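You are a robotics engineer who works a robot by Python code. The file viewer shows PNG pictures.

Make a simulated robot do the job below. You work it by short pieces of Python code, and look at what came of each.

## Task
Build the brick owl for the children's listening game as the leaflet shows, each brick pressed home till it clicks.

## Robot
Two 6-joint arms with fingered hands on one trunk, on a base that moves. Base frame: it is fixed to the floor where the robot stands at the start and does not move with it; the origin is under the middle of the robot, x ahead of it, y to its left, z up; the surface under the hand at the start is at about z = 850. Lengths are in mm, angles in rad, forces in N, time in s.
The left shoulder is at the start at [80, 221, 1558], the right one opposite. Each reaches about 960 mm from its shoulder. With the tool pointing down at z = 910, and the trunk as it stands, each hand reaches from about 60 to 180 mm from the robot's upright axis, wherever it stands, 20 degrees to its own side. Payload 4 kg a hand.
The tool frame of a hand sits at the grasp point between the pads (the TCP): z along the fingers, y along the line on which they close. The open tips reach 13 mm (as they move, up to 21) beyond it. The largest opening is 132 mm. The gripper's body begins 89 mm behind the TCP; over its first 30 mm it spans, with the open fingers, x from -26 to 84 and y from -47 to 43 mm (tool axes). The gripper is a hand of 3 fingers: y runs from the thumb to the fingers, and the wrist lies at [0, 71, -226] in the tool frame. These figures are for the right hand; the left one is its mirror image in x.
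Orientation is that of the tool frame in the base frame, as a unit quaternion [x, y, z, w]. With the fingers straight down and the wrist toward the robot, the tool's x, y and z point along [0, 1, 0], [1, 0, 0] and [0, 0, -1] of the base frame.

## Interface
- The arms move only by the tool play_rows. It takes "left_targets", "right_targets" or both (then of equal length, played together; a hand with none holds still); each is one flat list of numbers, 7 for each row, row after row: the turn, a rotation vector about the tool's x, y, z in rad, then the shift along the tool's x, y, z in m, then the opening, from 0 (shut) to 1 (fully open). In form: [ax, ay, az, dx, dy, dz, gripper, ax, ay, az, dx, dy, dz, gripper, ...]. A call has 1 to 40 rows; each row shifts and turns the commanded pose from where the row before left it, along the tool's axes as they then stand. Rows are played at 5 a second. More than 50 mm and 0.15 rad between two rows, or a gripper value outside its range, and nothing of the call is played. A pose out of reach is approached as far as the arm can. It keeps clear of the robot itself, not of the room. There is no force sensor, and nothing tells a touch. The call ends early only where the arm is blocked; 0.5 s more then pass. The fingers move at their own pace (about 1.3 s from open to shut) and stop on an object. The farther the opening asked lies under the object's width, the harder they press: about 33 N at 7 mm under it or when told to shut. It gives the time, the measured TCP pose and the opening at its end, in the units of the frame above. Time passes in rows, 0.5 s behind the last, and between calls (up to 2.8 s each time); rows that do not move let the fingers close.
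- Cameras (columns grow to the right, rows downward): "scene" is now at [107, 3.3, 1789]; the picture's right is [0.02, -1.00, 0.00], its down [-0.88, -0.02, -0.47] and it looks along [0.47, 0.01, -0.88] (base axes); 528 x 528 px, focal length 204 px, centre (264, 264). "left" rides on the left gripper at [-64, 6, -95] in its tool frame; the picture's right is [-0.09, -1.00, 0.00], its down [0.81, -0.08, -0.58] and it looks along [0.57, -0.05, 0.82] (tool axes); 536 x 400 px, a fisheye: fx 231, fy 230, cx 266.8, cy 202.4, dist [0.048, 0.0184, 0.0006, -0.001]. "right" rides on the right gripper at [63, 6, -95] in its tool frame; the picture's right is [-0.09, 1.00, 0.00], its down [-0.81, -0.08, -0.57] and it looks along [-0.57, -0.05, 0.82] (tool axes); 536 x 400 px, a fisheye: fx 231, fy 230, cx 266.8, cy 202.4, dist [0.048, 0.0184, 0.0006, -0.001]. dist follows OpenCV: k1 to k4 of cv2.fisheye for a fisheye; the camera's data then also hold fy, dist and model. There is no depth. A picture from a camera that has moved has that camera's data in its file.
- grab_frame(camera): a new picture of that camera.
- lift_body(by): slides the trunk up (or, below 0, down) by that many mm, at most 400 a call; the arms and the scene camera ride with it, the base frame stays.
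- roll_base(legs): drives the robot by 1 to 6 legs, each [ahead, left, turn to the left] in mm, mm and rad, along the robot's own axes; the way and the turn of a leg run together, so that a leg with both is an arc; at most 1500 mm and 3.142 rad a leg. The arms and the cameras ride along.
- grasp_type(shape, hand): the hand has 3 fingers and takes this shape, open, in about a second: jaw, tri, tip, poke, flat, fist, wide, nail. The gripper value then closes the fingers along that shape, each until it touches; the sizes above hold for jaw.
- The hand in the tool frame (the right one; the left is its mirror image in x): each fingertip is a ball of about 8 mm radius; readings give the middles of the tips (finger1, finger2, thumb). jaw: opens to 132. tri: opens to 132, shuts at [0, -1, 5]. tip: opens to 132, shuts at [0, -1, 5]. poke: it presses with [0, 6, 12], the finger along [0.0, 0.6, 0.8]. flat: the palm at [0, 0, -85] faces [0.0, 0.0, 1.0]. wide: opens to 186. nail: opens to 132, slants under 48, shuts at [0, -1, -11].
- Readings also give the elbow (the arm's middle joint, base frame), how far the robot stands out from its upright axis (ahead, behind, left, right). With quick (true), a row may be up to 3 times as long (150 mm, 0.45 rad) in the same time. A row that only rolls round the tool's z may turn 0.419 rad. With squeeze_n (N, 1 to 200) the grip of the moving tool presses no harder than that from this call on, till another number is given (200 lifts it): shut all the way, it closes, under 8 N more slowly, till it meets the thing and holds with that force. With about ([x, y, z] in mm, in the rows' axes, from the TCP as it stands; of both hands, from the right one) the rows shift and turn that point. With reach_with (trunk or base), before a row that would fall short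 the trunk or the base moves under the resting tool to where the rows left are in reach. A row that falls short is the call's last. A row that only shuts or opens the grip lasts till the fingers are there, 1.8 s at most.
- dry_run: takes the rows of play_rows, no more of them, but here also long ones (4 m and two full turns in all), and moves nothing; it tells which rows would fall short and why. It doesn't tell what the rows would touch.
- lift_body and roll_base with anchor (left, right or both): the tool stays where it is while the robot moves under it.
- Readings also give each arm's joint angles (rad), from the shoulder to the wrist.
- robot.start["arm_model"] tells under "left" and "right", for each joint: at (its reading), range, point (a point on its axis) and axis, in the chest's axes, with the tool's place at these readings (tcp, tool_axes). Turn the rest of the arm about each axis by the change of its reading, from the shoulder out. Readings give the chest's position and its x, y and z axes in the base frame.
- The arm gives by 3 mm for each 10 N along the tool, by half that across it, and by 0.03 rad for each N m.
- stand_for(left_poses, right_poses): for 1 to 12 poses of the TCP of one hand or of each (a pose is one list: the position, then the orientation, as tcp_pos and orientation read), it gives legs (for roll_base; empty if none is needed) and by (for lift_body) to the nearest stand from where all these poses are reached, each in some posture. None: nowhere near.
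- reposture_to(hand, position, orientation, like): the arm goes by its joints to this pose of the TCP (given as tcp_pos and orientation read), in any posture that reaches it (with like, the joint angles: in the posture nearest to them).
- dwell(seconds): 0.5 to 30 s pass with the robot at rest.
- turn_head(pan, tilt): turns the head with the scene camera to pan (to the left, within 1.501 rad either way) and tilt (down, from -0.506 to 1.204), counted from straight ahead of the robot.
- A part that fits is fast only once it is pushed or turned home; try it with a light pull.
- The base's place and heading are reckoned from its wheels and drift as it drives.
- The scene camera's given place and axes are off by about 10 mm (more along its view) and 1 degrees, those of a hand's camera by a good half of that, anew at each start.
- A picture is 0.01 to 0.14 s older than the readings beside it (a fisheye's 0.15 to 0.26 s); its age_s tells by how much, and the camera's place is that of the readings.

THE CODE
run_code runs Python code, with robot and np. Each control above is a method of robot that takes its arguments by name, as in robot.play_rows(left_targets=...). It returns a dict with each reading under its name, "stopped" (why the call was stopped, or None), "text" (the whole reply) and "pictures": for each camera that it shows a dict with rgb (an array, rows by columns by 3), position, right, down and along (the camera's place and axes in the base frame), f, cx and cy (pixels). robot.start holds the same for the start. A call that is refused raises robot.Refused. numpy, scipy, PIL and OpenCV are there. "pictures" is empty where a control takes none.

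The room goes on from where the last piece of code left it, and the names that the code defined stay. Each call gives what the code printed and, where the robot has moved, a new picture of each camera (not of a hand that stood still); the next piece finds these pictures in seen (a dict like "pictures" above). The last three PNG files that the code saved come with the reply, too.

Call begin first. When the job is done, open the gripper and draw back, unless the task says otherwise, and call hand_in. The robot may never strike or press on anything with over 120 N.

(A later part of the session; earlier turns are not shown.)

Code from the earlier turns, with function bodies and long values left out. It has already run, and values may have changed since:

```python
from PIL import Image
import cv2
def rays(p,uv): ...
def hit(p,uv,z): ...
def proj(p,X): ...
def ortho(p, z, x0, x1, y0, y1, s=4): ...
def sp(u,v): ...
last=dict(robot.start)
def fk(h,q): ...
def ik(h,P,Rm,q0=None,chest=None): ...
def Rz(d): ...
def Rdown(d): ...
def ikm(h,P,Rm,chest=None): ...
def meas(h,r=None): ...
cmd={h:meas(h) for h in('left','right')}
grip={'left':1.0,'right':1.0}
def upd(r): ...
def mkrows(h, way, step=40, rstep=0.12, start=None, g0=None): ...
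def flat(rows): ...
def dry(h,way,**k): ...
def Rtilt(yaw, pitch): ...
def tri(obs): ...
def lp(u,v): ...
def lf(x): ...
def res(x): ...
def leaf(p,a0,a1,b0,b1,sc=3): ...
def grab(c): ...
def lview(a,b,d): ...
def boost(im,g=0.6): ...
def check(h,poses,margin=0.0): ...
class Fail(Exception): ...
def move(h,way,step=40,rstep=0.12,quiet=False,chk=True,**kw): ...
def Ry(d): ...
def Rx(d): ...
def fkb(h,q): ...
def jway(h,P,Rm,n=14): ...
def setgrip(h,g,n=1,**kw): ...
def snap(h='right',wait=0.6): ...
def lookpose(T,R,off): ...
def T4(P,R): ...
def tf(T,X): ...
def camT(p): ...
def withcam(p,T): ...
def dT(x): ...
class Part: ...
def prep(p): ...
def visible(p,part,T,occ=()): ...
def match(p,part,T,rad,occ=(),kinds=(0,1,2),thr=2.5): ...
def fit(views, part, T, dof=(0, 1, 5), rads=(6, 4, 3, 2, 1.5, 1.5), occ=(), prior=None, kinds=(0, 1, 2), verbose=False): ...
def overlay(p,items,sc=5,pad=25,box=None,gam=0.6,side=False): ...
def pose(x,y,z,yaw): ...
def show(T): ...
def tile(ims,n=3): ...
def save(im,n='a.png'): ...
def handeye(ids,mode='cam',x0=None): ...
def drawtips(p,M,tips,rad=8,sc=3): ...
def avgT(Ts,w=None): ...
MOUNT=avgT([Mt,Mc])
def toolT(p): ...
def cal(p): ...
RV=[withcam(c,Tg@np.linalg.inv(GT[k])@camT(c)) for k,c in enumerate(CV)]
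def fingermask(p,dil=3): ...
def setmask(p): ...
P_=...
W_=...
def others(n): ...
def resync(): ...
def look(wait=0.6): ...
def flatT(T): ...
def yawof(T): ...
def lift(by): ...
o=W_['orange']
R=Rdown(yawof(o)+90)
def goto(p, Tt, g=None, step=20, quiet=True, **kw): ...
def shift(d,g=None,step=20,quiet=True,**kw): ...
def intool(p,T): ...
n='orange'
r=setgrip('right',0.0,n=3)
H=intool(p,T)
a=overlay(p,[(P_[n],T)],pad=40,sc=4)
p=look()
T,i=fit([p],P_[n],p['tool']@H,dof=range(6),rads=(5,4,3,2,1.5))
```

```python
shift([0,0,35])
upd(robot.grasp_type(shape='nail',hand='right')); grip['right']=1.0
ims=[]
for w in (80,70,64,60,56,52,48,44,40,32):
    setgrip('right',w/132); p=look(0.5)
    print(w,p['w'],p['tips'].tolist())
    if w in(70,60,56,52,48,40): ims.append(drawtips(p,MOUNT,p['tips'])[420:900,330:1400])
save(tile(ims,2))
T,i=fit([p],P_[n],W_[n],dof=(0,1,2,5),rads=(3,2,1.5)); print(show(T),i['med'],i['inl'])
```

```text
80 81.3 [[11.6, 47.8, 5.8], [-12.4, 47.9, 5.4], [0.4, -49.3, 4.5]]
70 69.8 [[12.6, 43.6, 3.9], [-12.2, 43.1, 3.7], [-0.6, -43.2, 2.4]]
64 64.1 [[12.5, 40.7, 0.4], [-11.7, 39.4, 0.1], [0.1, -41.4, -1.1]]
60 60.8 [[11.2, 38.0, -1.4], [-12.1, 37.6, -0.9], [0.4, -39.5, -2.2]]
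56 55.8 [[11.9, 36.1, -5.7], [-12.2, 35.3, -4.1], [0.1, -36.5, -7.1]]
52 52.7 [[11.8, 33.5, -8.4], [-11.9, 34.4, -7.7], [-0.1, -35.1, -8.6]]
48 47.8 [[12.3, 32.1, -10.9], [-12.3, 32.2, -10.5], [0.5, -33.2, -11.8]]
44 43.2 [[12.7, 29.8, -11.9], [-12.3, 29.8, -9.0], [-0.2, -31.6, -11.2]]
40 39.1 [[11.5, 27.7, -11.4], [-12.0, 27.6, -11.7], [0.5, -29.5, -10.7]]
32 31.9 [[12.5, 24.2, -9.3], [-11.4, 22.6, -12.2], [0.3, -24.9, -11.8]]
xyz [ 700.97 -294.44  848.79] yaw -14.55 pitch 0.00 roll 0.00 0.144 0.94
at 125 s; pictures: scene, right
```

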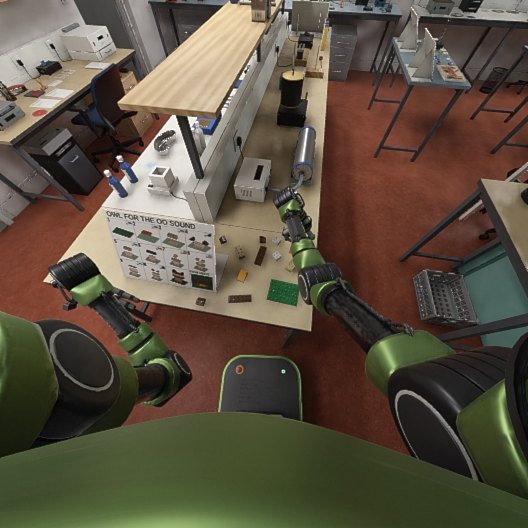

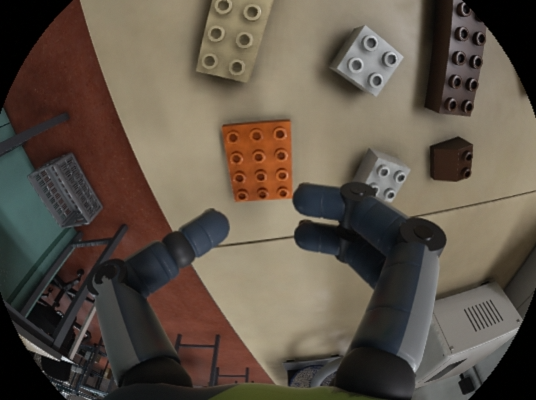

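View /workdir/runs/start0/a.png

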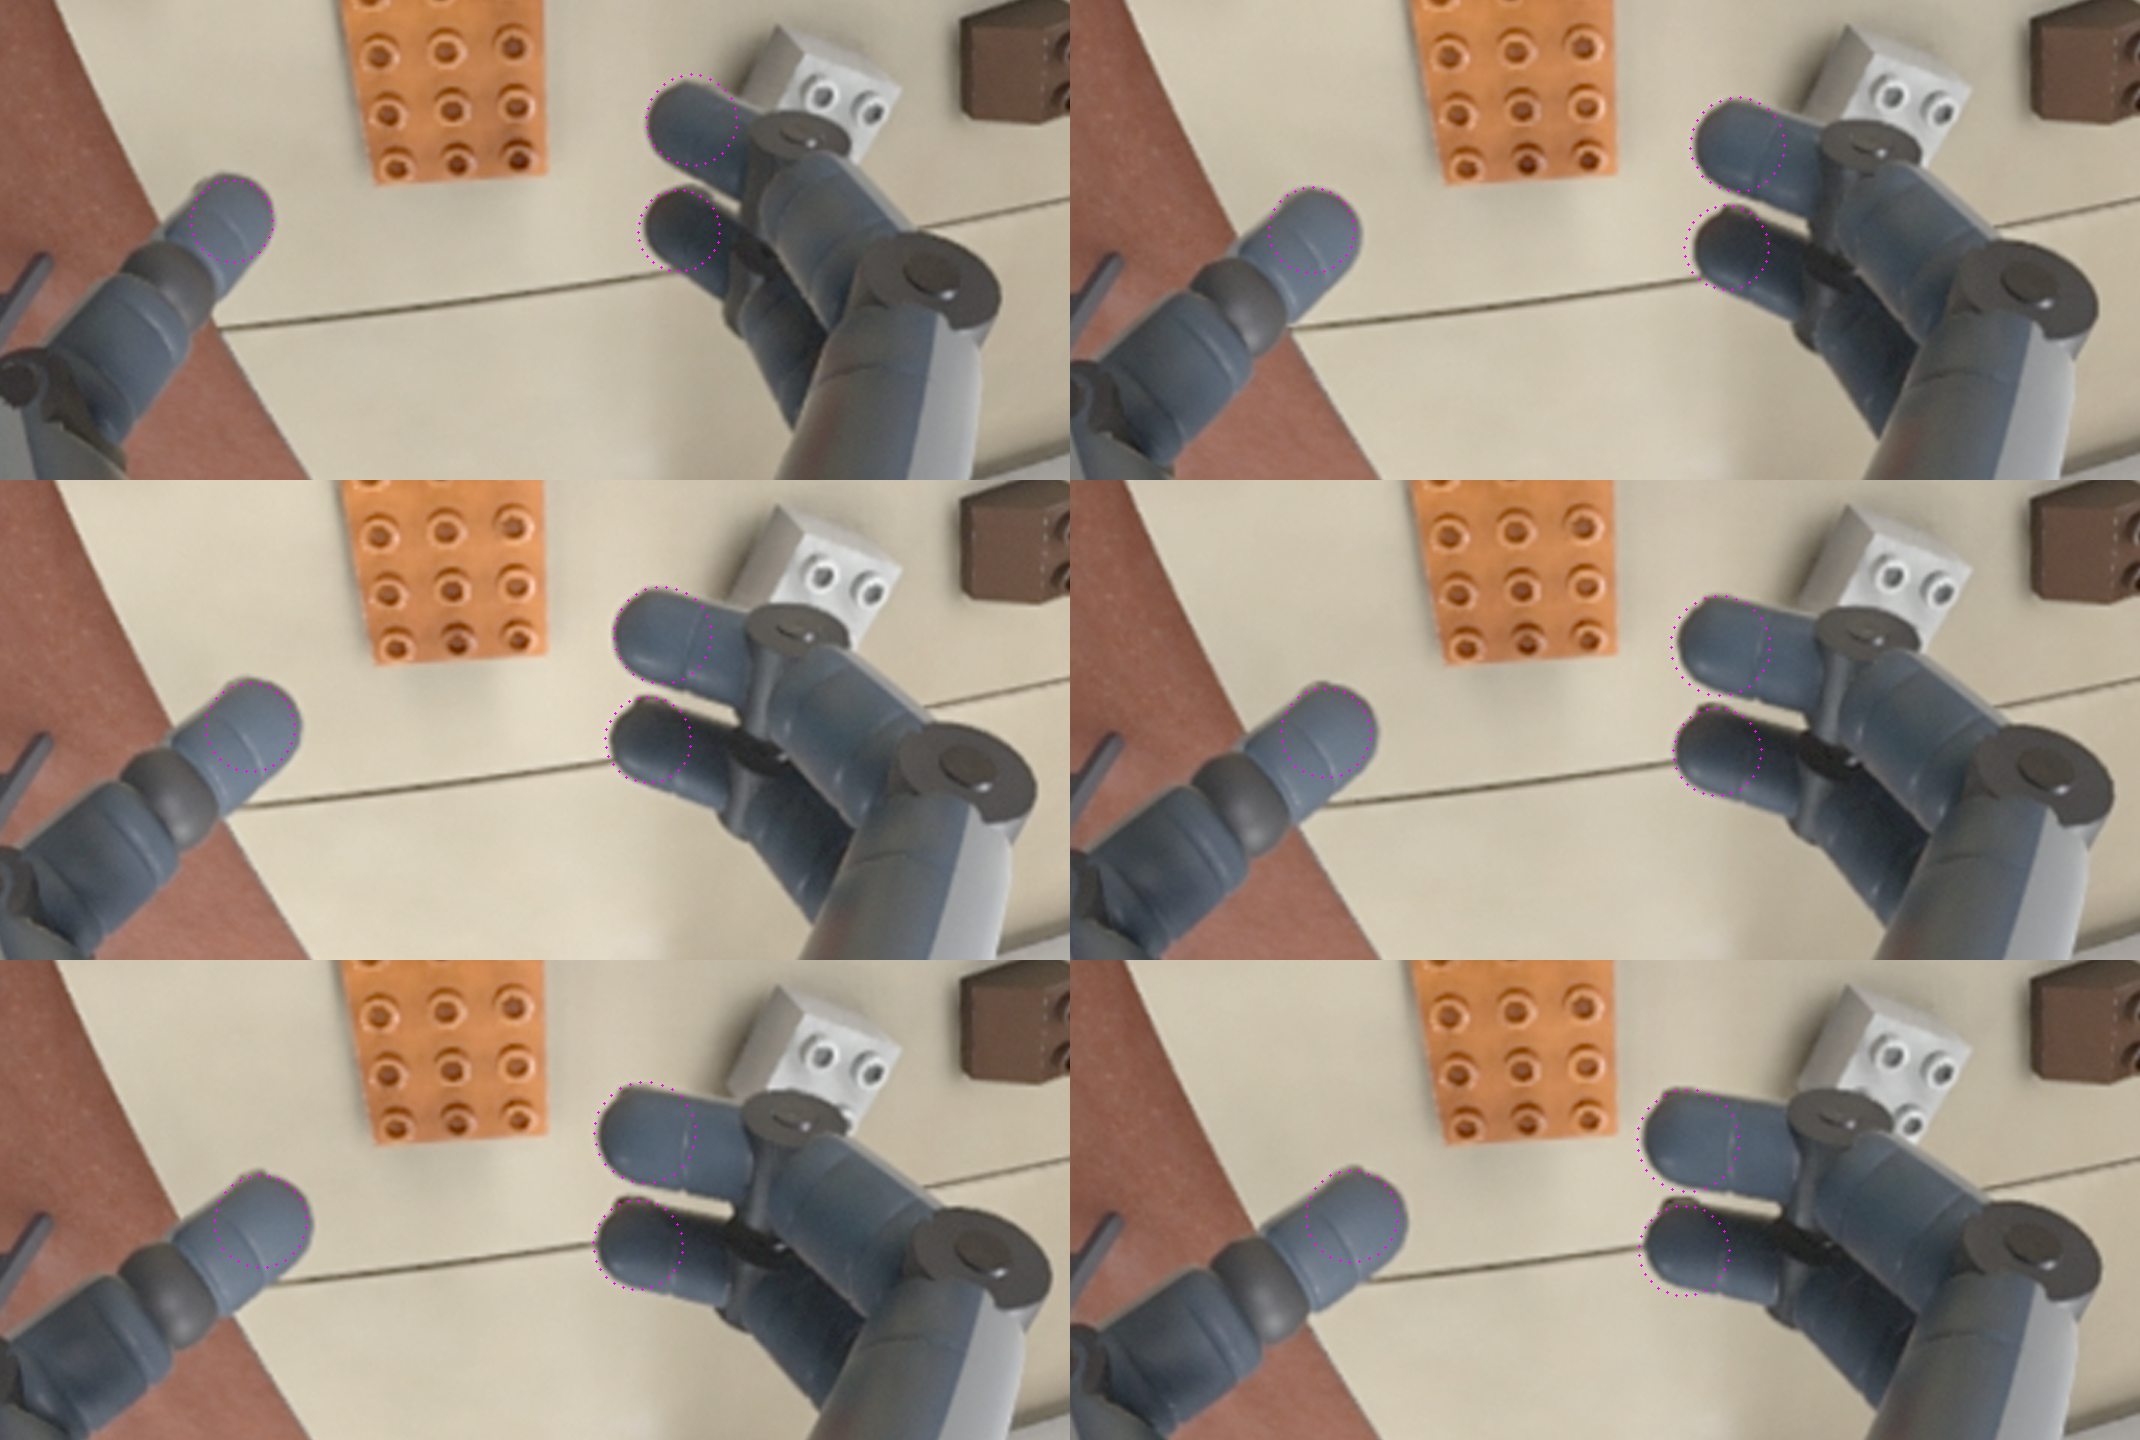

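```python
def save(im,n='a.png'):
    s=min(1,1800/max(im.shape[:2]))
    if s<1: im=cv2.resize(im,None,fx=s,fy=s,interpolation=cv2.INTER_AREA)
    Image.fromarray(im).save(n)
W_[n]=T
setgrip('right',53/132,squeeze_n=5)
def gp(T,dz,yawoff=90,xo=0,tx=0,ty=0):
    R=Rdown(yawof(T)+yawoff); return T4(T[:3,3]+R[:,0]*xo+[0,0,dz],R@Rx(tx)@Ry(ty))
def track(n,dof=(0,1,2,5),rads=(3,2,1.5),occ=()):
    p=look(); T,i=fit([p],P_[n],W_[n],dof=dof,rads=rads,occ=occ); W_[n]=T
    print(n,'cmd z %.1f'%cmd['right'][0][2],show(T),'in tool',intool(p,T)[:3,3],i['med'],i['inl'],'w',p['w'])
    return p,T
p=look(); goto(p,gp(T,18,xo=2,tx=-0.8))
p,T=track(n); goto(p,gp(T,12,xo=2,tx=-0.8),step=4)
p,T=track(n); goto(p,gp(T,5,xo=2,tx=-0.8),step=4)
for k in range(4):
    p,T=track(n)
    if k<3: shift([0,0,-1.5])
print(p['tips'])
save(overlay(p,[(P_[n],T)],side=True,pad=50,sc=4))
```

```text
orange cmd z 866.5 xyz [ 700.94 -294.48  849.63] yaw -14.61 pitch 0.00 roll 0.00 in tool [-3.16  0.26 16.36] 0.169 0.9 w 53.1
orange cmd z 862.1 xyz [ 700.28 -293.41  849.94] yaw -14.50 pitch 0.00 roll 0.00 in tool [-0.83  0.25 12.2 ] 0.179 0.89 w 53.1
orange cmd z 854.9 xyz [ 700.89 -294.62  849.54] yaw -14.57 pitch 0.00 roll 0.00 in tool [-2.58  0.05  5.31] 0.186 0.87 w 53.1
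orange cmd z 853.4 xyz [ 701.11 -294.41  849.84] yaw -14.45 pitch 0.00 roll 0.00 in tool [-2.12  0.31  4.22] 0.159 0.91 w 53.1
orange cmd z 851.9 xyz [ 700.67 -294.43  849.78] yaw -14.55 pitch 0.00 roll 0.00 in tool [-3.07 -0.22  2.93] 0.187 0.86 w 53.1
orange cmd z 850.4 xyz [ 700.1  -294.24  849.86] yaw -14.49 pitch 0.00 roll 0.00 in tool [-2.89 -0.8   2.99] 0.182 0.86 w 53.2
[[ 12.5  34.2  -6.7]
 [-12.5  33.4  -7.3]
 [ -0.1 -36.3  -8.5]]
at 134 s; pictures: scene, right, a.png
```

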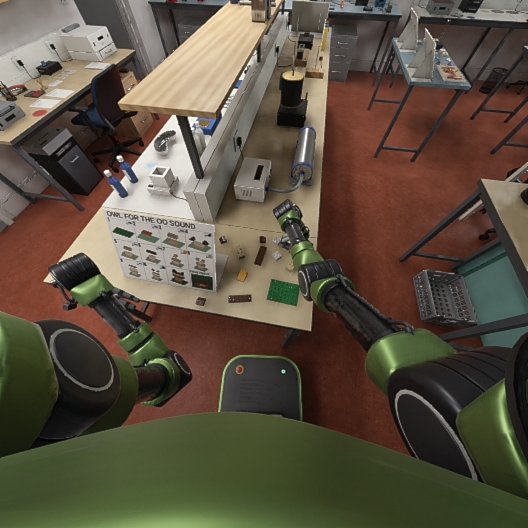

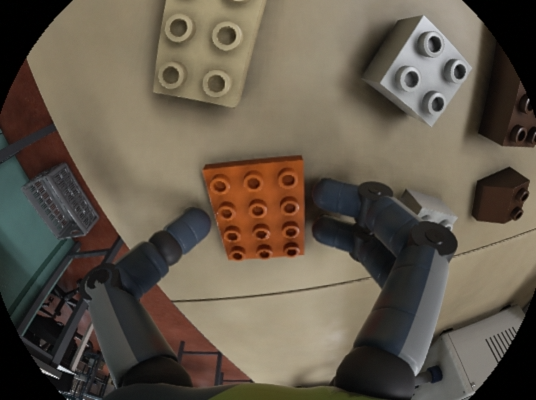

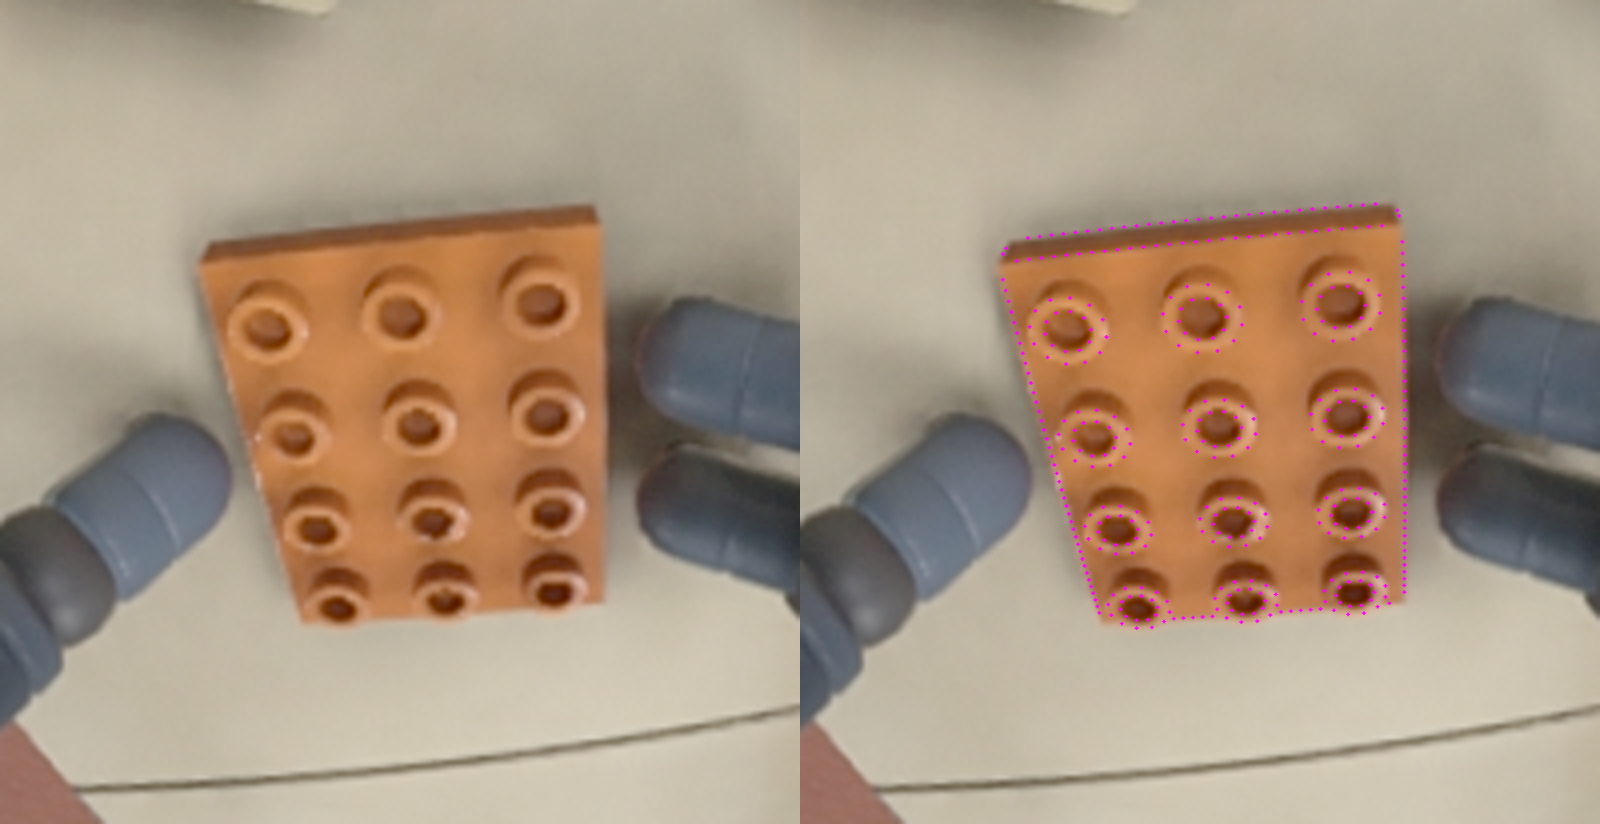

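```python
P,R=cmd['right']
move('right',[(P+[0,0,-1.5],R,49/132),(P+[0,0,-3.0],R,45/132),(P+[0,0,-3.0],R,0.0),(P+[0,0,-3.0],R,0.0)],squeeze_n=5)
p,T=track(n,dof=range(6)); print(p['tips']); a=overlay(p,[(P_[n],T)],pad=50,sc=4); H=intool(p,T)
shift([0,0,16],step=8)
p=look(); T,i=fit([p],P_[n],p['tool']@H,dof=range(6),rads=(5,4,3,2,1.5)); print(show(T),intool(p,T)[:3,3],i['med'],i['inl'],p['w'],p['tips'])
save(tile([a,overlay(p,[(P_[n],T)],pad=50,sc=4)],2))
```

```text
right t 135.2 pos [ 698.9 -292.6  847.9] err [0.73 0.45 0.45] rot err(deg) [0.02 0.02 0.02] w 42.0
orange cmd z 847.4 xyz [ 701.07 -293.45  849.23] yaw -14.29 pitch -0.80 roll -0.21 in tool [-3.02 -0.07 -0.19] 0.185 0.87 w 41.7
[[ 12.   28.5 -10.6]
 [-12.2  29.3 -11.3]
 [ -0.3 -28.7 -13.1]]
xyz [ 703.43 -293.21  866.03] yaw -14.43 pitch -11.03 roll -1.14 [-5.71  1.18 -1.16] 0.276 0.32 10.0 [[ 12.3  12.8 -10.4]
 [-12.5  13.  -10.7]
 [ -0.8 -13.1 -11.9]]
at 137 s; pictures: scene, right, a.png
```

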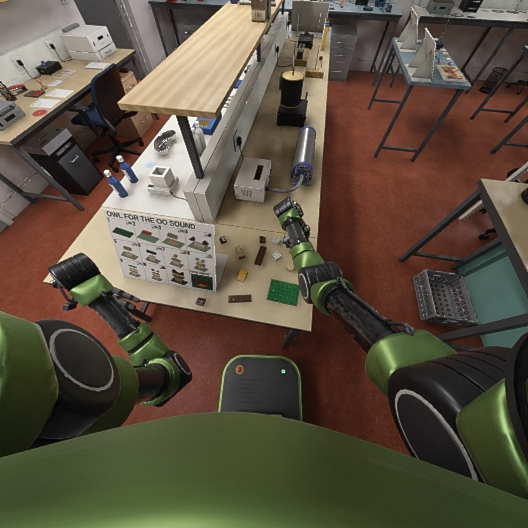

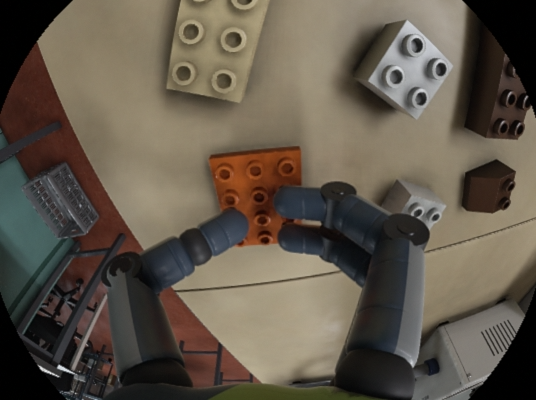

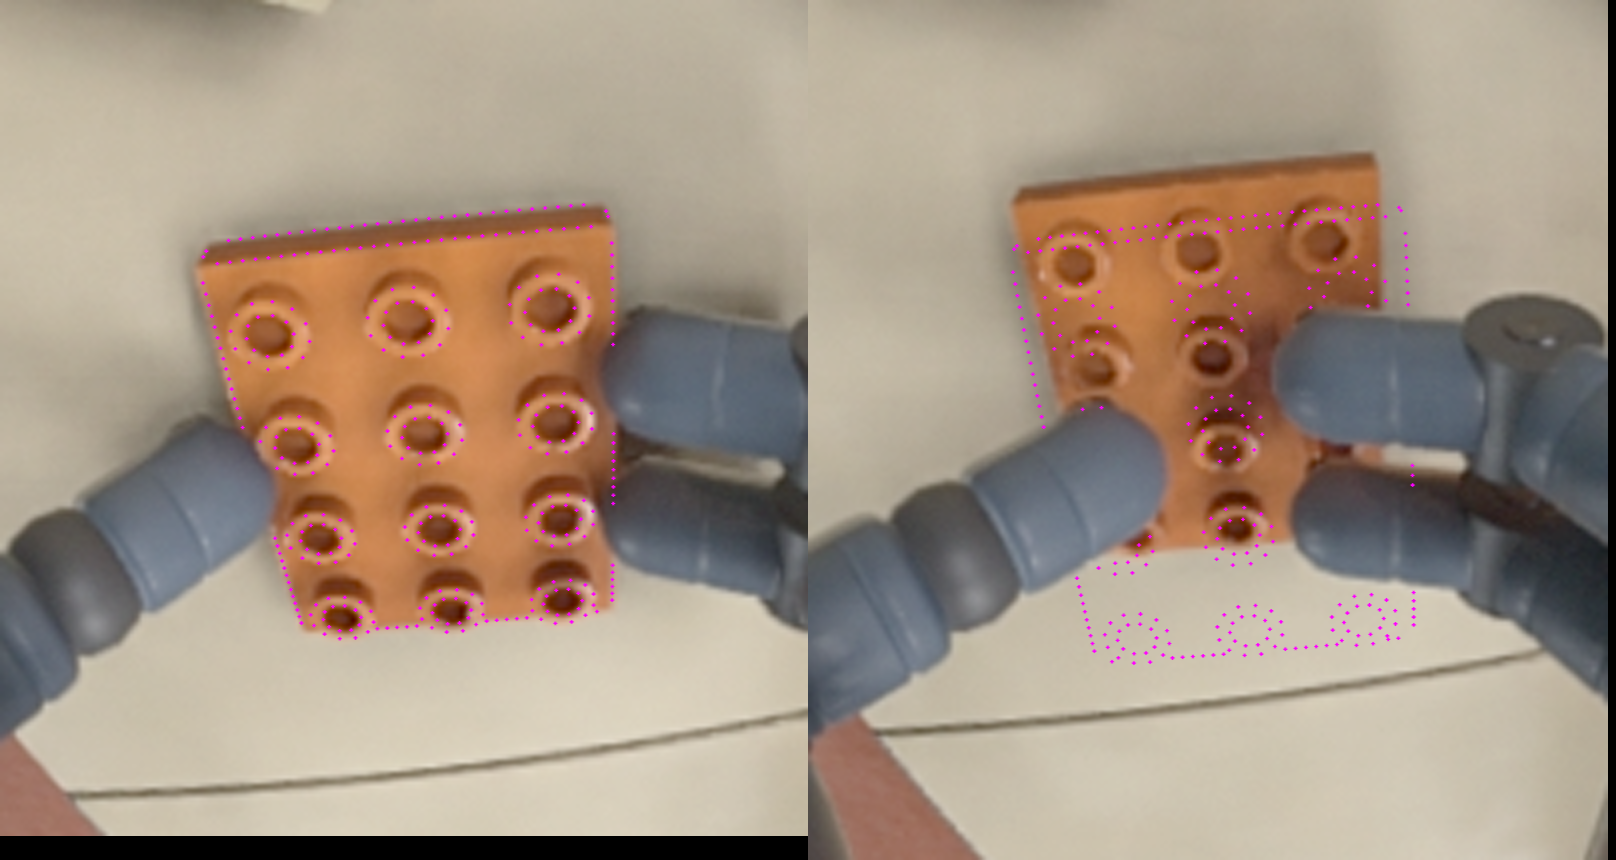

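```python
shift([0,0,45])
upd(robot.grasp_type(shape='jaw',hand='right')); grip['right']=1.0
ims=[]; JP={}
for w in (132,110,96,80,64,48,40,32):
    setgrip('right',w/132); p=look(0.5); JP[w]=p
    if w in(96,64,48,32): ims.append(drawtips(p,MOUNT,p['tips'])[420:900,330:1400])
save(tile(ims,2))
T,i=fit([p],P_[n],W_[n],dof=(0,1,2,5),rads=(3,2,1.5)); print(show(T),i['med'],i['inl']); W_[n]=T
# thickness: residual of bottom edges after fitting on studs and top edges
for nm,T0 in (('orange',pose(703.23,-293.36,849.43,-13.56)),('bplate',pose(440.78,-55.2,849.43,95.21)),('tanA',pose(606.93,-275.92,849.43,-35.01))):
  out=[]
  for k in (0,1,2,3,4,6,7,10,12):
    pt=P_[nm]; v=RV[k]
    if visible(v,pt,T0).sum()<150: continue
    T,i=fit([v],pt,T0,dof=(0,1,5),rads=(2,1.5))
    m=match(v,pt,T,1.5,kinds=(0,)); X=pt.X[m['idx']]; Wd=tf(T,X)
    r=((m['uv']-proj(v,Wd))*m['n']).sum(1); dz=((proj(v,Wd+[0,0,1])-proj(v,Wd))*m['n']).sum(1)
    bot=(X[:,2]<0.01)&(abs(dz)>0.55); top=(X[:,2]>pt.H-0.01)&(abs(dz)>0.55)
    near=top&(np.linalg.norm(Wd[:,:2]-v['position'][:2],axis=1)<np.linalg.norm(T[:2,3]-v['position'][:2]))
    if bot.sum()>8 and near.sum()>8: out.append((k,np.median((r/dz)[bot]).round(2),np.median((r/dz)[near]).round(2)))
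  print(nm,[(a,float(b),float(c)) for a,b,c in out])
```

```text
xyz [ 700.51 -293.78  848.43] yaw -14.56 pitch -0.80 roll -0.21 0.162 0.92
orange [(0, 0.5, -0.51), (1, 0.68, -0.36), (2, 0.47, -0.37), (3, 0.48, -0.21), (4, 0.91, -0.12), (6, 0.4, -0.13), (10, 0.34, -0.21), (12, 0.65, -0.04)]
bplate [(0, 0.4, -0.22), (1, 0.38, -0.03), (3, 0.25, -0.19), (4, 0.05, -0.28), (6, 0.69, -0.5), (10, 0.96, -0.14)]
tanA [(0, 0.18, 0.02), (1, 0.18, -0.13), (2, 0.17, 0.01), (3, 0.37, -0.02), (4, 0.08, -0.08), (6, 0.24, -0.19), (7, 0.15, -0.08), (10, 0.34, -0.07), (12, 0.18, -0.14)]
at 153 s; pictures: scene, right, a.png
```

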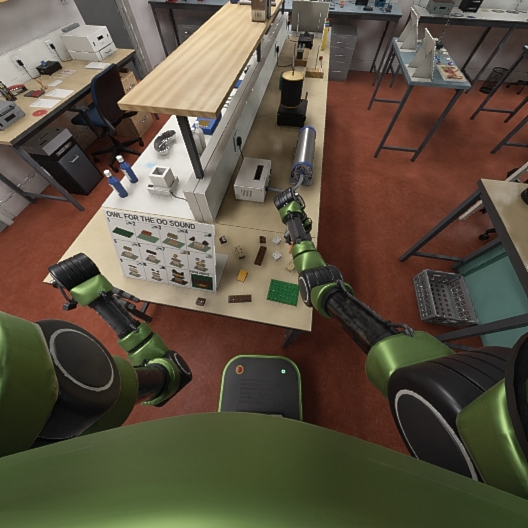

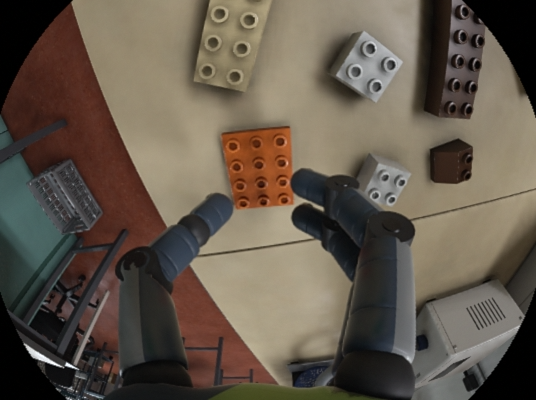

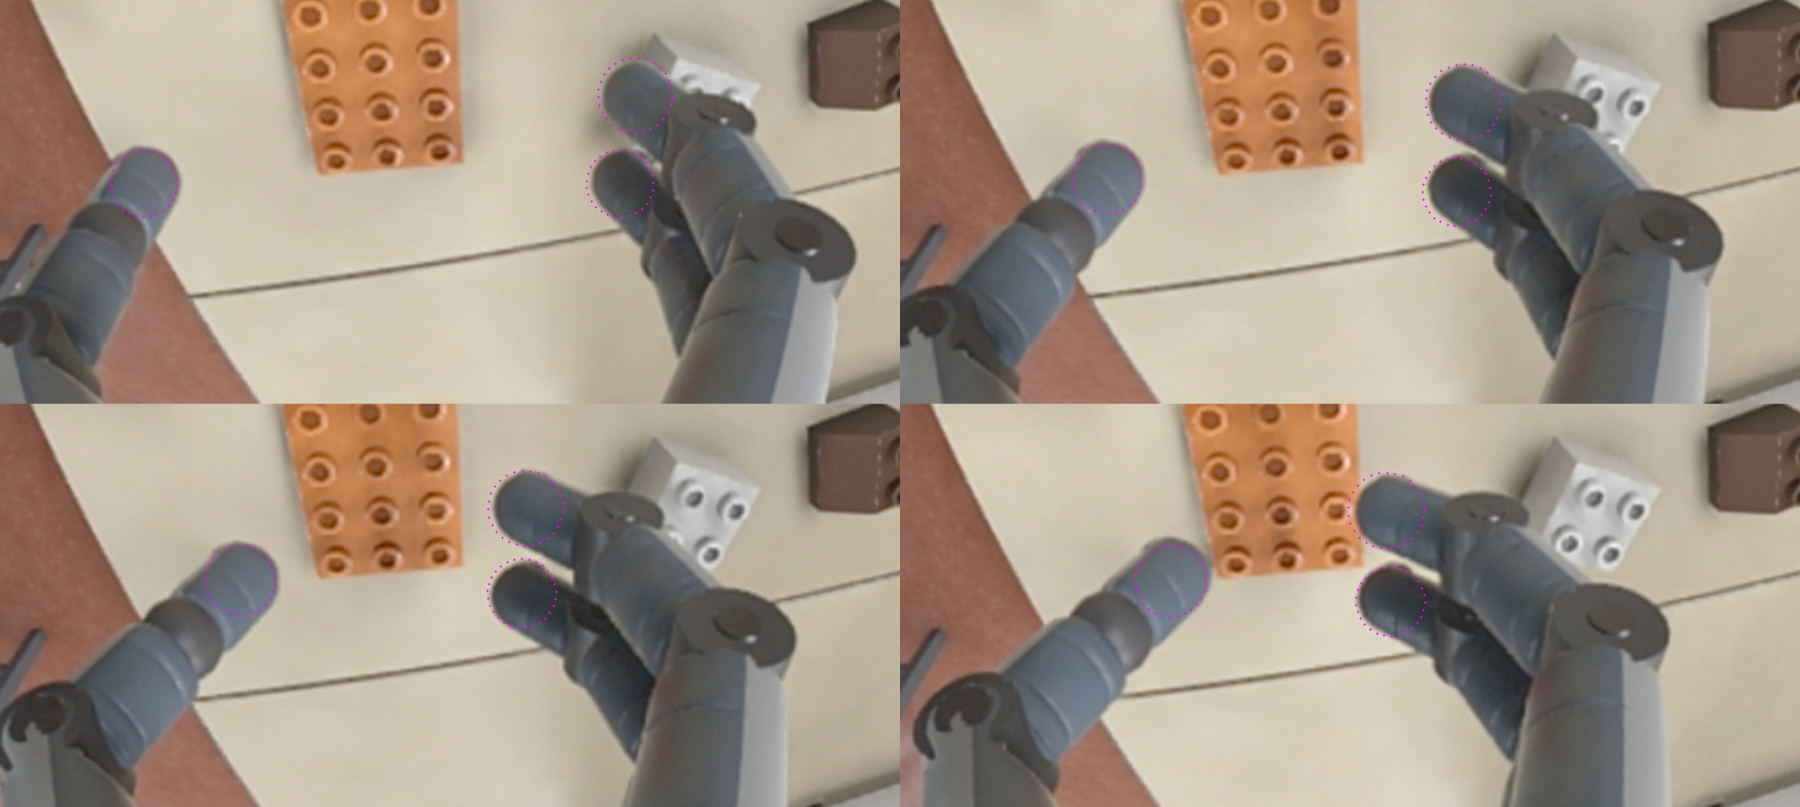

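```python
pt=withcam(JP[64],MOUNT)
def onx(uv,x):
    d=rays(pt,uv)[0]; o=MOUNT[:3,3]; return o+d*(x-o[0])/d[0]
def cv(u,v): return ((u/0.841+330)/3-.5,(v/0.841+420)/3-.5)
for w,dip,pip,td,tp in((96,(712,112),(797,235),(107,235),(12,322)),(64,(655,110),(768,230),(155,238),(28,318)),(48,(622,111),(737,222),(186,236),(38,312)),(32,(585,111),(710,218),(212,230),(62,308))):
    print(w,JP[w]['tips'][0],onx(cv(*dip),21.5),onx(cv(*pip),23),'thumb',JP[w]['tips'][2],onx(cv(*td),0),onx(cv(*tp),11))
```

```text
96 [12.6 55.9  4.9] [ 21.5   61.53 -18.01] [ 23.    58.51 -51.77] thumb [  0.2 -56.9   3.8] [  0.   -59.37 -14.22] [ 11.   -59.03 -48.37]
64 [12.2 39.8  4.6] [ 21.5   51.16 -16.07] [ 23.    54.78 -50.14] thumb [ -0.4 -40.8   4.4] [  0.   -46.87 -15.88] [ 11.   -56.08 -47.38]
48 [11.4 32.   6.1] [ 21.5   45.07 -15.64] [ 23.    51.07 -47.91] thumb [  0.1 -32.1   3.9] [  0.   -39.75 -15.7 ] [ 11.   -54.66 -46.01]
32 [12.  23.5  5.3] [ 21.5   38.52 -14.78] [ 23.    47.59 -46.54] thumb [ -0.7 -25.1   3.5] [  0.   -34.34 -14.23] [ 11.   -50.13 -45.03]
at 153 s; pictures: none, as the robot has not moved
```

```python
W_[n]=flatT(W_[n])
def track(n,dof=(0,1,2,5),rads=(3,2,1.5),occ=()):
    T0=W_[n] if len(dof)==6 else flatT(W_[n])
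    p=look(); T,i=fit([p],P_[n],T0,dof=dof,rads=rads,occ=occ); W_[n]=T
    print(n,'cmd z %.1f'%cmd['right'][0][2],show(T),'in tool',intool(p,T)[:3,3],i['med'],i['inl'],'w',p['w'])
    return p,T
T=W_[n]; G_=gp(T,55,180,tx=-0.6)
move('right',[(G_[:3,3],G_[:3,:3],68/132)])
p,T=track(n); goto(p,gp(T,28,180,tx=-0.6),step=10)
p,T=track(n); goto(p,gp(T,21,180,tx=-0.6),step=4)
p,T=track(n); goto(p,gp(T,16.5,180,tx=-0.6),step=4)
for k in range(5):
    p,T=track(n)
    if k<4: shift([0,0,-1.2])
print(p['tips'])
save(overlay(p,[(P_[n],T)],side=True,pad=50,sc=4))
```

```text
right t 156.4 pos [ 700.  -293.5  904.1] err [-0.51  0.28  0.67] rot err(deg) [ 0.   -0.03 -0.14] w 68.3
orange cmd z 903.4 xyz [ 699.73 -294.74  849.63] yaw -14.57 pitch 0.00 roll 0.00 in tool [ 1.43 -0.26 53.75] 0.134 0.95 w 68.3
orange cmd z 877.7 xyz [ 699.03 -294.78  849.56] yaw -14.67 pitch 0.00 roll 0.00 in tool [-0.16  0.92 28.14] 0.167 0.94 w 68.3
orange cmd z 870.6 xyz [ 699.16 -293.85  850.48] yaw -14.47 pitch 0.00 roll 0.00 in tool [-0.65 -1.13 20.86] 0.175 0.91 w 68.3
orange cmd z 866.2 xyz [ 699.93 -294.09  849.75] yaw -14.56 pitch 0.00 roll 0.00 in tool [ 0.13  0.76 15.92] 0.188 0.94 w 68.3
orange cmd z 865.0 xyz [ 699.15 -294.08  849.75] yaw -14.61 pitch 0.00 roll 0.00 in tool [-0.22  0.87 15.08] 0.204 0.91 w 68.3
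orange cmd z 863.8 xyz [ 699.17 -294.05  849.7 ] yaw -14.61 pitch 0.00 roll 0.00 in tool [-0.51  0.94 14.79] 0.189 0.92 w 68.3
orange cmd z 862.6 xyz [ 699.1  -294.54  850.07] yaw -14.62 pitch 0.00 roll 0.00 in tool [-0.32  0.17 14.63] 0.188 0.91 w 68.2
orange cmd z 861.4 xyz [ 699.15 -295.38  849.54] yaw -14.66 pitch 0.00 roll 0.00 in tool [-0.01  0.8  14.74] 0.193 0.93 w 68.5
[[ 12.2  42.4   5.8]
 [-12.4  42.1   6.5]
 [  0.  -41.9   4.3]]
at 166 s; pictures: scene, right, a.png
```

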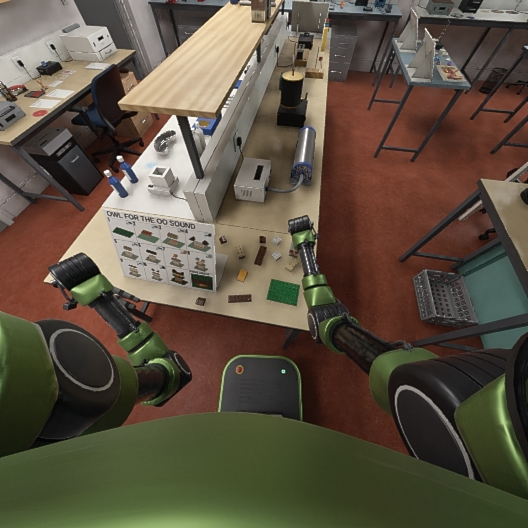

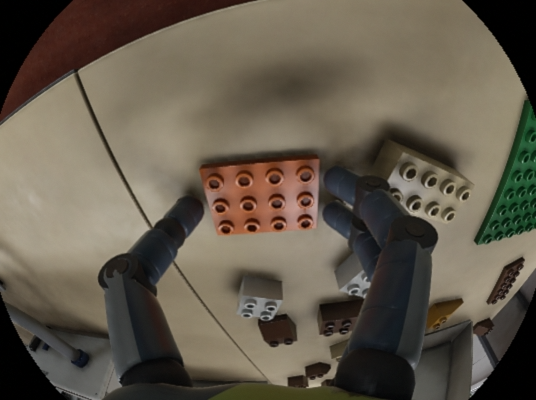

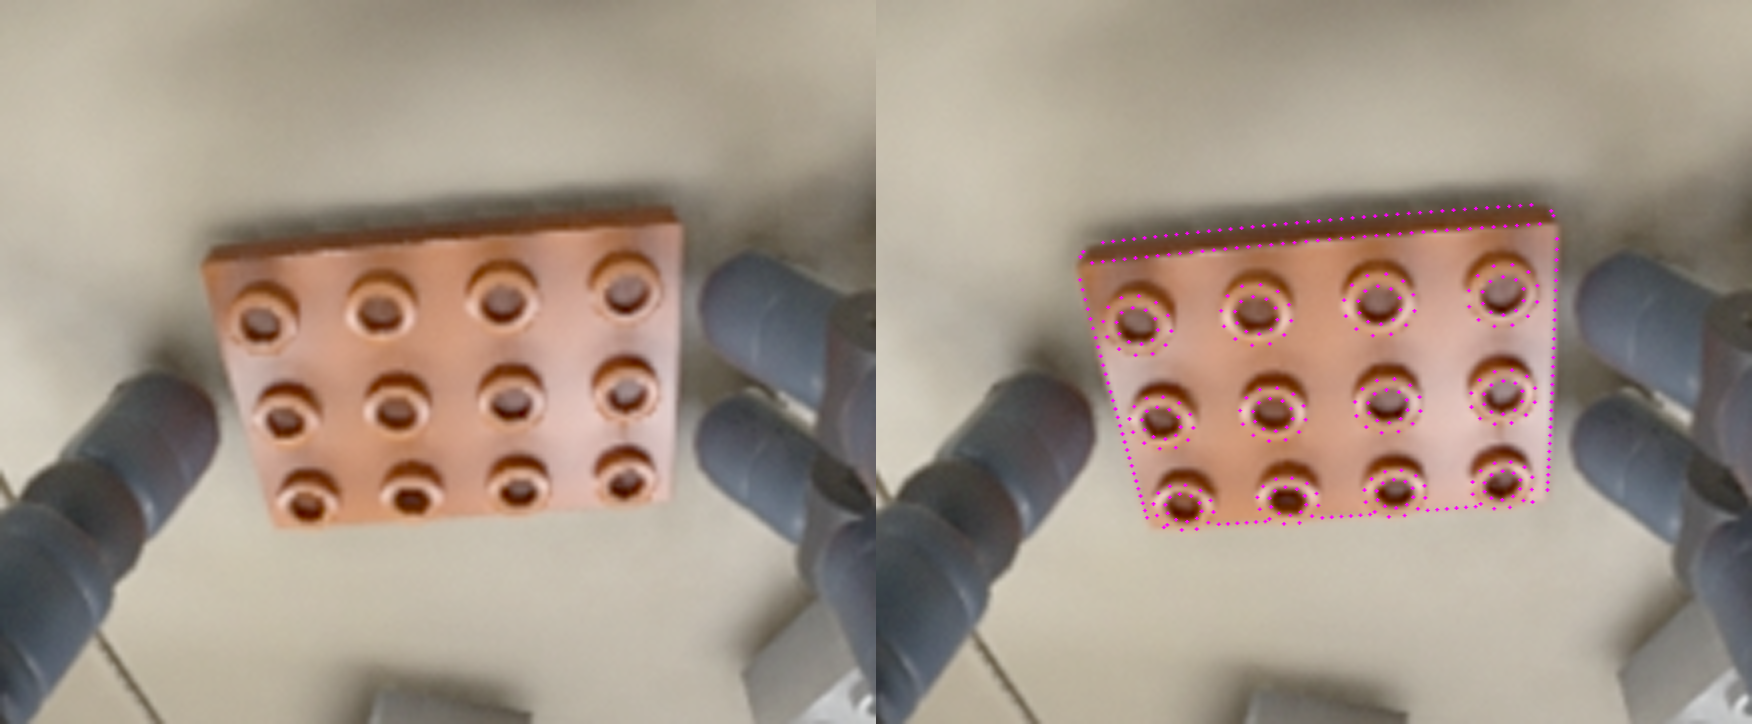

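```python
shift([0,0,2.0])
H=intool(p,T)
r=setgrip('right',0.0,squeeze_n=3); print(r['time_s'],r['right_gripper_width'],r['right_fingertips'])
p0=look(0)
shift([0,0,8],step=8)
ims=[]
for k in range(3):
    p=look(0.5 if k else 0); T,i=fit([p],P_[n],p['tool']@H,dof=range(6),rads=(5,4,3,2,1.5)); print(last['time_s'],show(T),intool(p,T)[:3,3],i['med'],i['inl'],p['w'],p['tips'].tolist())
    ims.append(overlay(p,[(P_[n],T)],box=[160,120,380,280],sc=4))
T0,i=fit([p0],P_[n],p0['tool']@H,dof=range(6),rads=(3,2,1.5)); print(show(T0),intool(p0,T0)[:3,3],i['med'],i['inl'])
save(tile([overlay(p0,[(P_[n],T0)],box=[160,120,380,280],sc=4)]+ims,2))
```

```text
167.2 59.2 [[11.8, 37.1, 5.8], [-11.9, 36.8, 5.4], [-0.2, -38.8, 3.8]]
168.0 xyz [ 698.44 -291.69  848.38] yaw -14.89 pitch -1.22 roll -5.30 [-2.03  0.67 21.6 ] 0.32 0.48 51.5 [[12.6, 33.3, 4.7], [-12.8, 33.5, 4.3], [0.4, -34.2, 4.1]]
168.5 xyz [ 698.15 -291.24  847.7 ] yaw -14.10 pitch 1.16 roll -4.94 [-2.32  1.18 22.62] 0.284 0.5 48.3 [[12.6, 33.4, 4.8], [-11.9, 31.5, 4.7], [-0.2, -32.1, 4.1]]
169.0 xyz [ 697.96 -292.36  848.3 ] yaw -15.00 pitch -0.73 roll -4.87 [-2.24  0.94 22.76] 0.302 0.48 46.8 [[12.3, 32.1, 5.0], [-11.8, 31.3, 3.9], [-0.2, -32.1, 4.1]]
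xyz [ 698.18 -294.8   849.65] yaw -14.72 pitch -0.16 roll 0.54 [ 0.35  0.08 15.21] 0.176 0.91
at 169 s; pictures: scene, right, a.png
```

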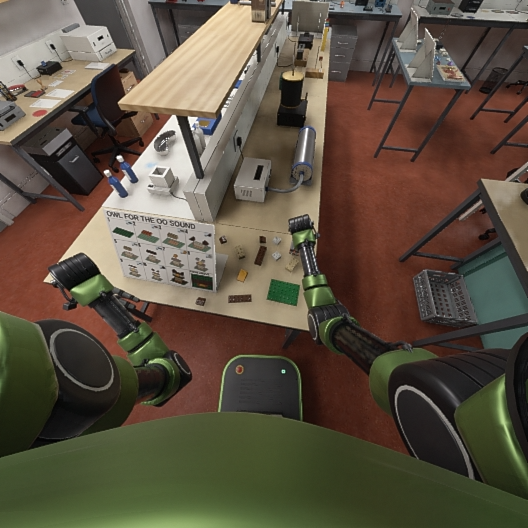

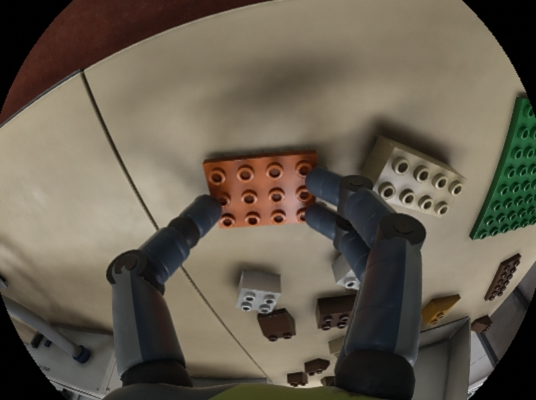

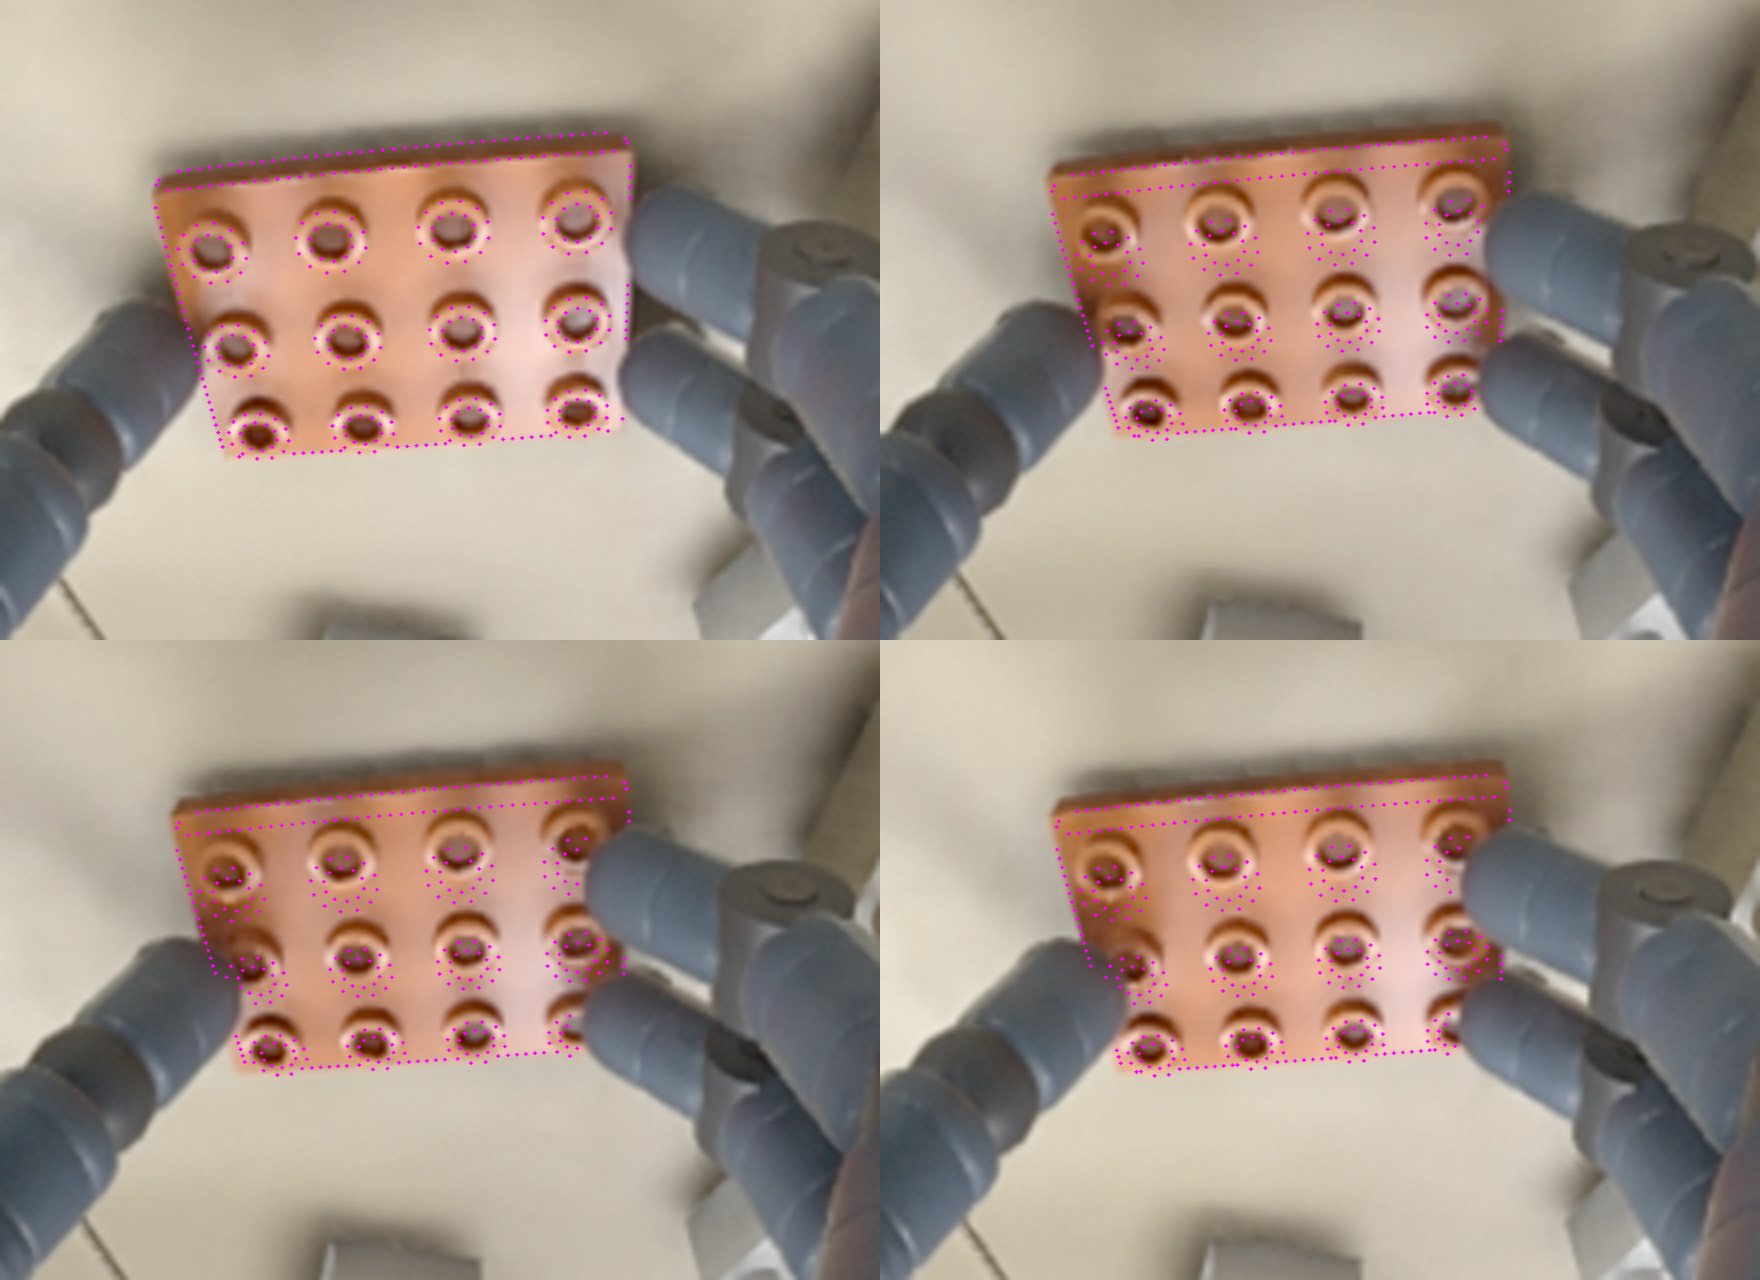

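```python
setgrip('right',72/132)
shift([0,0,45])
p,T=track('orange',rads=(4,3,2,1.5)) if False else (None,None)
W_['orange']=pose(699,-294.5,849.6,-14.7); track('orange')
n='tanA'; T=W_[n]; G_=gp(T,60,180)
move('right',[(G_[:3,3],G_[:3,:3],72/132)])
p,T=track(n,rads=(4,3,2,1.5)); goto(p,gp(T,36,180),step=10)
p,T=track(n); goto(p,gp(T,22,180),step=5)
p,T=track(n)
r=setgrip('right',0.0,squeeze_n=3); print(r['time_s'],r['right_gripper_width'],r['right_fingertips'])
p,T=track(n,dof=range(6)); H=intool(p,T)
shift([0,0,4],step=8)
def held(n,H,rads=(4,3,2,1.5),wait=0.6,occ=(),pr=True):
    p=look(wait); T,i=fit([p],P_[n],p['tool']@H,dof=range(6),rads=rads,occ=occ)
    H=intool(p,T)
    if pr: print('t',last['time_s'],show(T),'in tool',H[:3,3],i['med'],i['inl'],'w',p['w'])
    return p,T,H
for k in range(3):
    p,T,H=held(n,H,wait=2)
print(p['tips'])
save(overlay(p,[(P_[n],T)],side=True,pad=30,sc=4))
```

```text
orange cmd z 916.4 xyz [ 697.29 -294.66  849.37] yaw -14.77 pitch 0.00 roll 0.00 in tool [ 0.47  0.24 66.02] 0.143 0.98 w 70.3
right t 173.2 pos [ 605.9 -277.2  908.5] err [-0.04 -2.33 -0.93] rot err(deg) [ 0.15 -0.05  0.04] w 70.3
tanA cmd z 909.4 xyz [ 606.68 -275.68  848.75] yaw -35.27 pitch 0.00 roll 0.00 in tool [-0.33 -0.05 59.4 ] 0.149 0.93 w 70.3
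tanA cmd z 886.0 xyz [ 606.21 -275.45  848.86] yaw -35.29 pitch 0.00 roll 0.00 in tool [ 0.22 -0.35 36.24] 0.158 0.96 w 70.3
tanA cmd z 871.8 xyz [ 605.85 -275.39  849.77] yaw -35.16 pitch 0.00 roll 0.00 in tool [-0.48  0.12 22.47] 0.202 0.92 w 70.3
178.2 60.5 [[12.0, 39.0, 5.8], [-11.6, 39.9, 6.3], [0.0, -37.9, 3.8]]
tanA cmd z 871.8 xyz [ 605.38 -274.64  849.66] yaw -35.17 pitch -0.54 roll 0.51 in tool [-0.75  0.94 22.68] 0.174 0.92 w 60.5
t 181.4 xyz [ 604.91 -274.97  852.69] yaw -35.27 pitch -0.71 roll 0.18 in tool [-0.76  0.91 22.94] 0.167 0.91 w 60.5
t 183.4 xyz [ 604.89 -274.96  852.72] yaw -35.23 pitch -0.73 roll 0.28 in tool [-0.79  0.9  22.91] 0.175 0.91 w 60.5
t 185.4 xyz [ 604.95 -274.99  852.74] yaw -35.28 pitch -0.80 roll 0.26 in tool [-0.77  0.87 22.89] 0.181 0.91 w 60.5
[[ 12.   39.    5.8]
 [-11.6  39.9   6.3]
 [  0.  -37.9   3.8]]
at 185 s; pictures: scene, right, a.png
```

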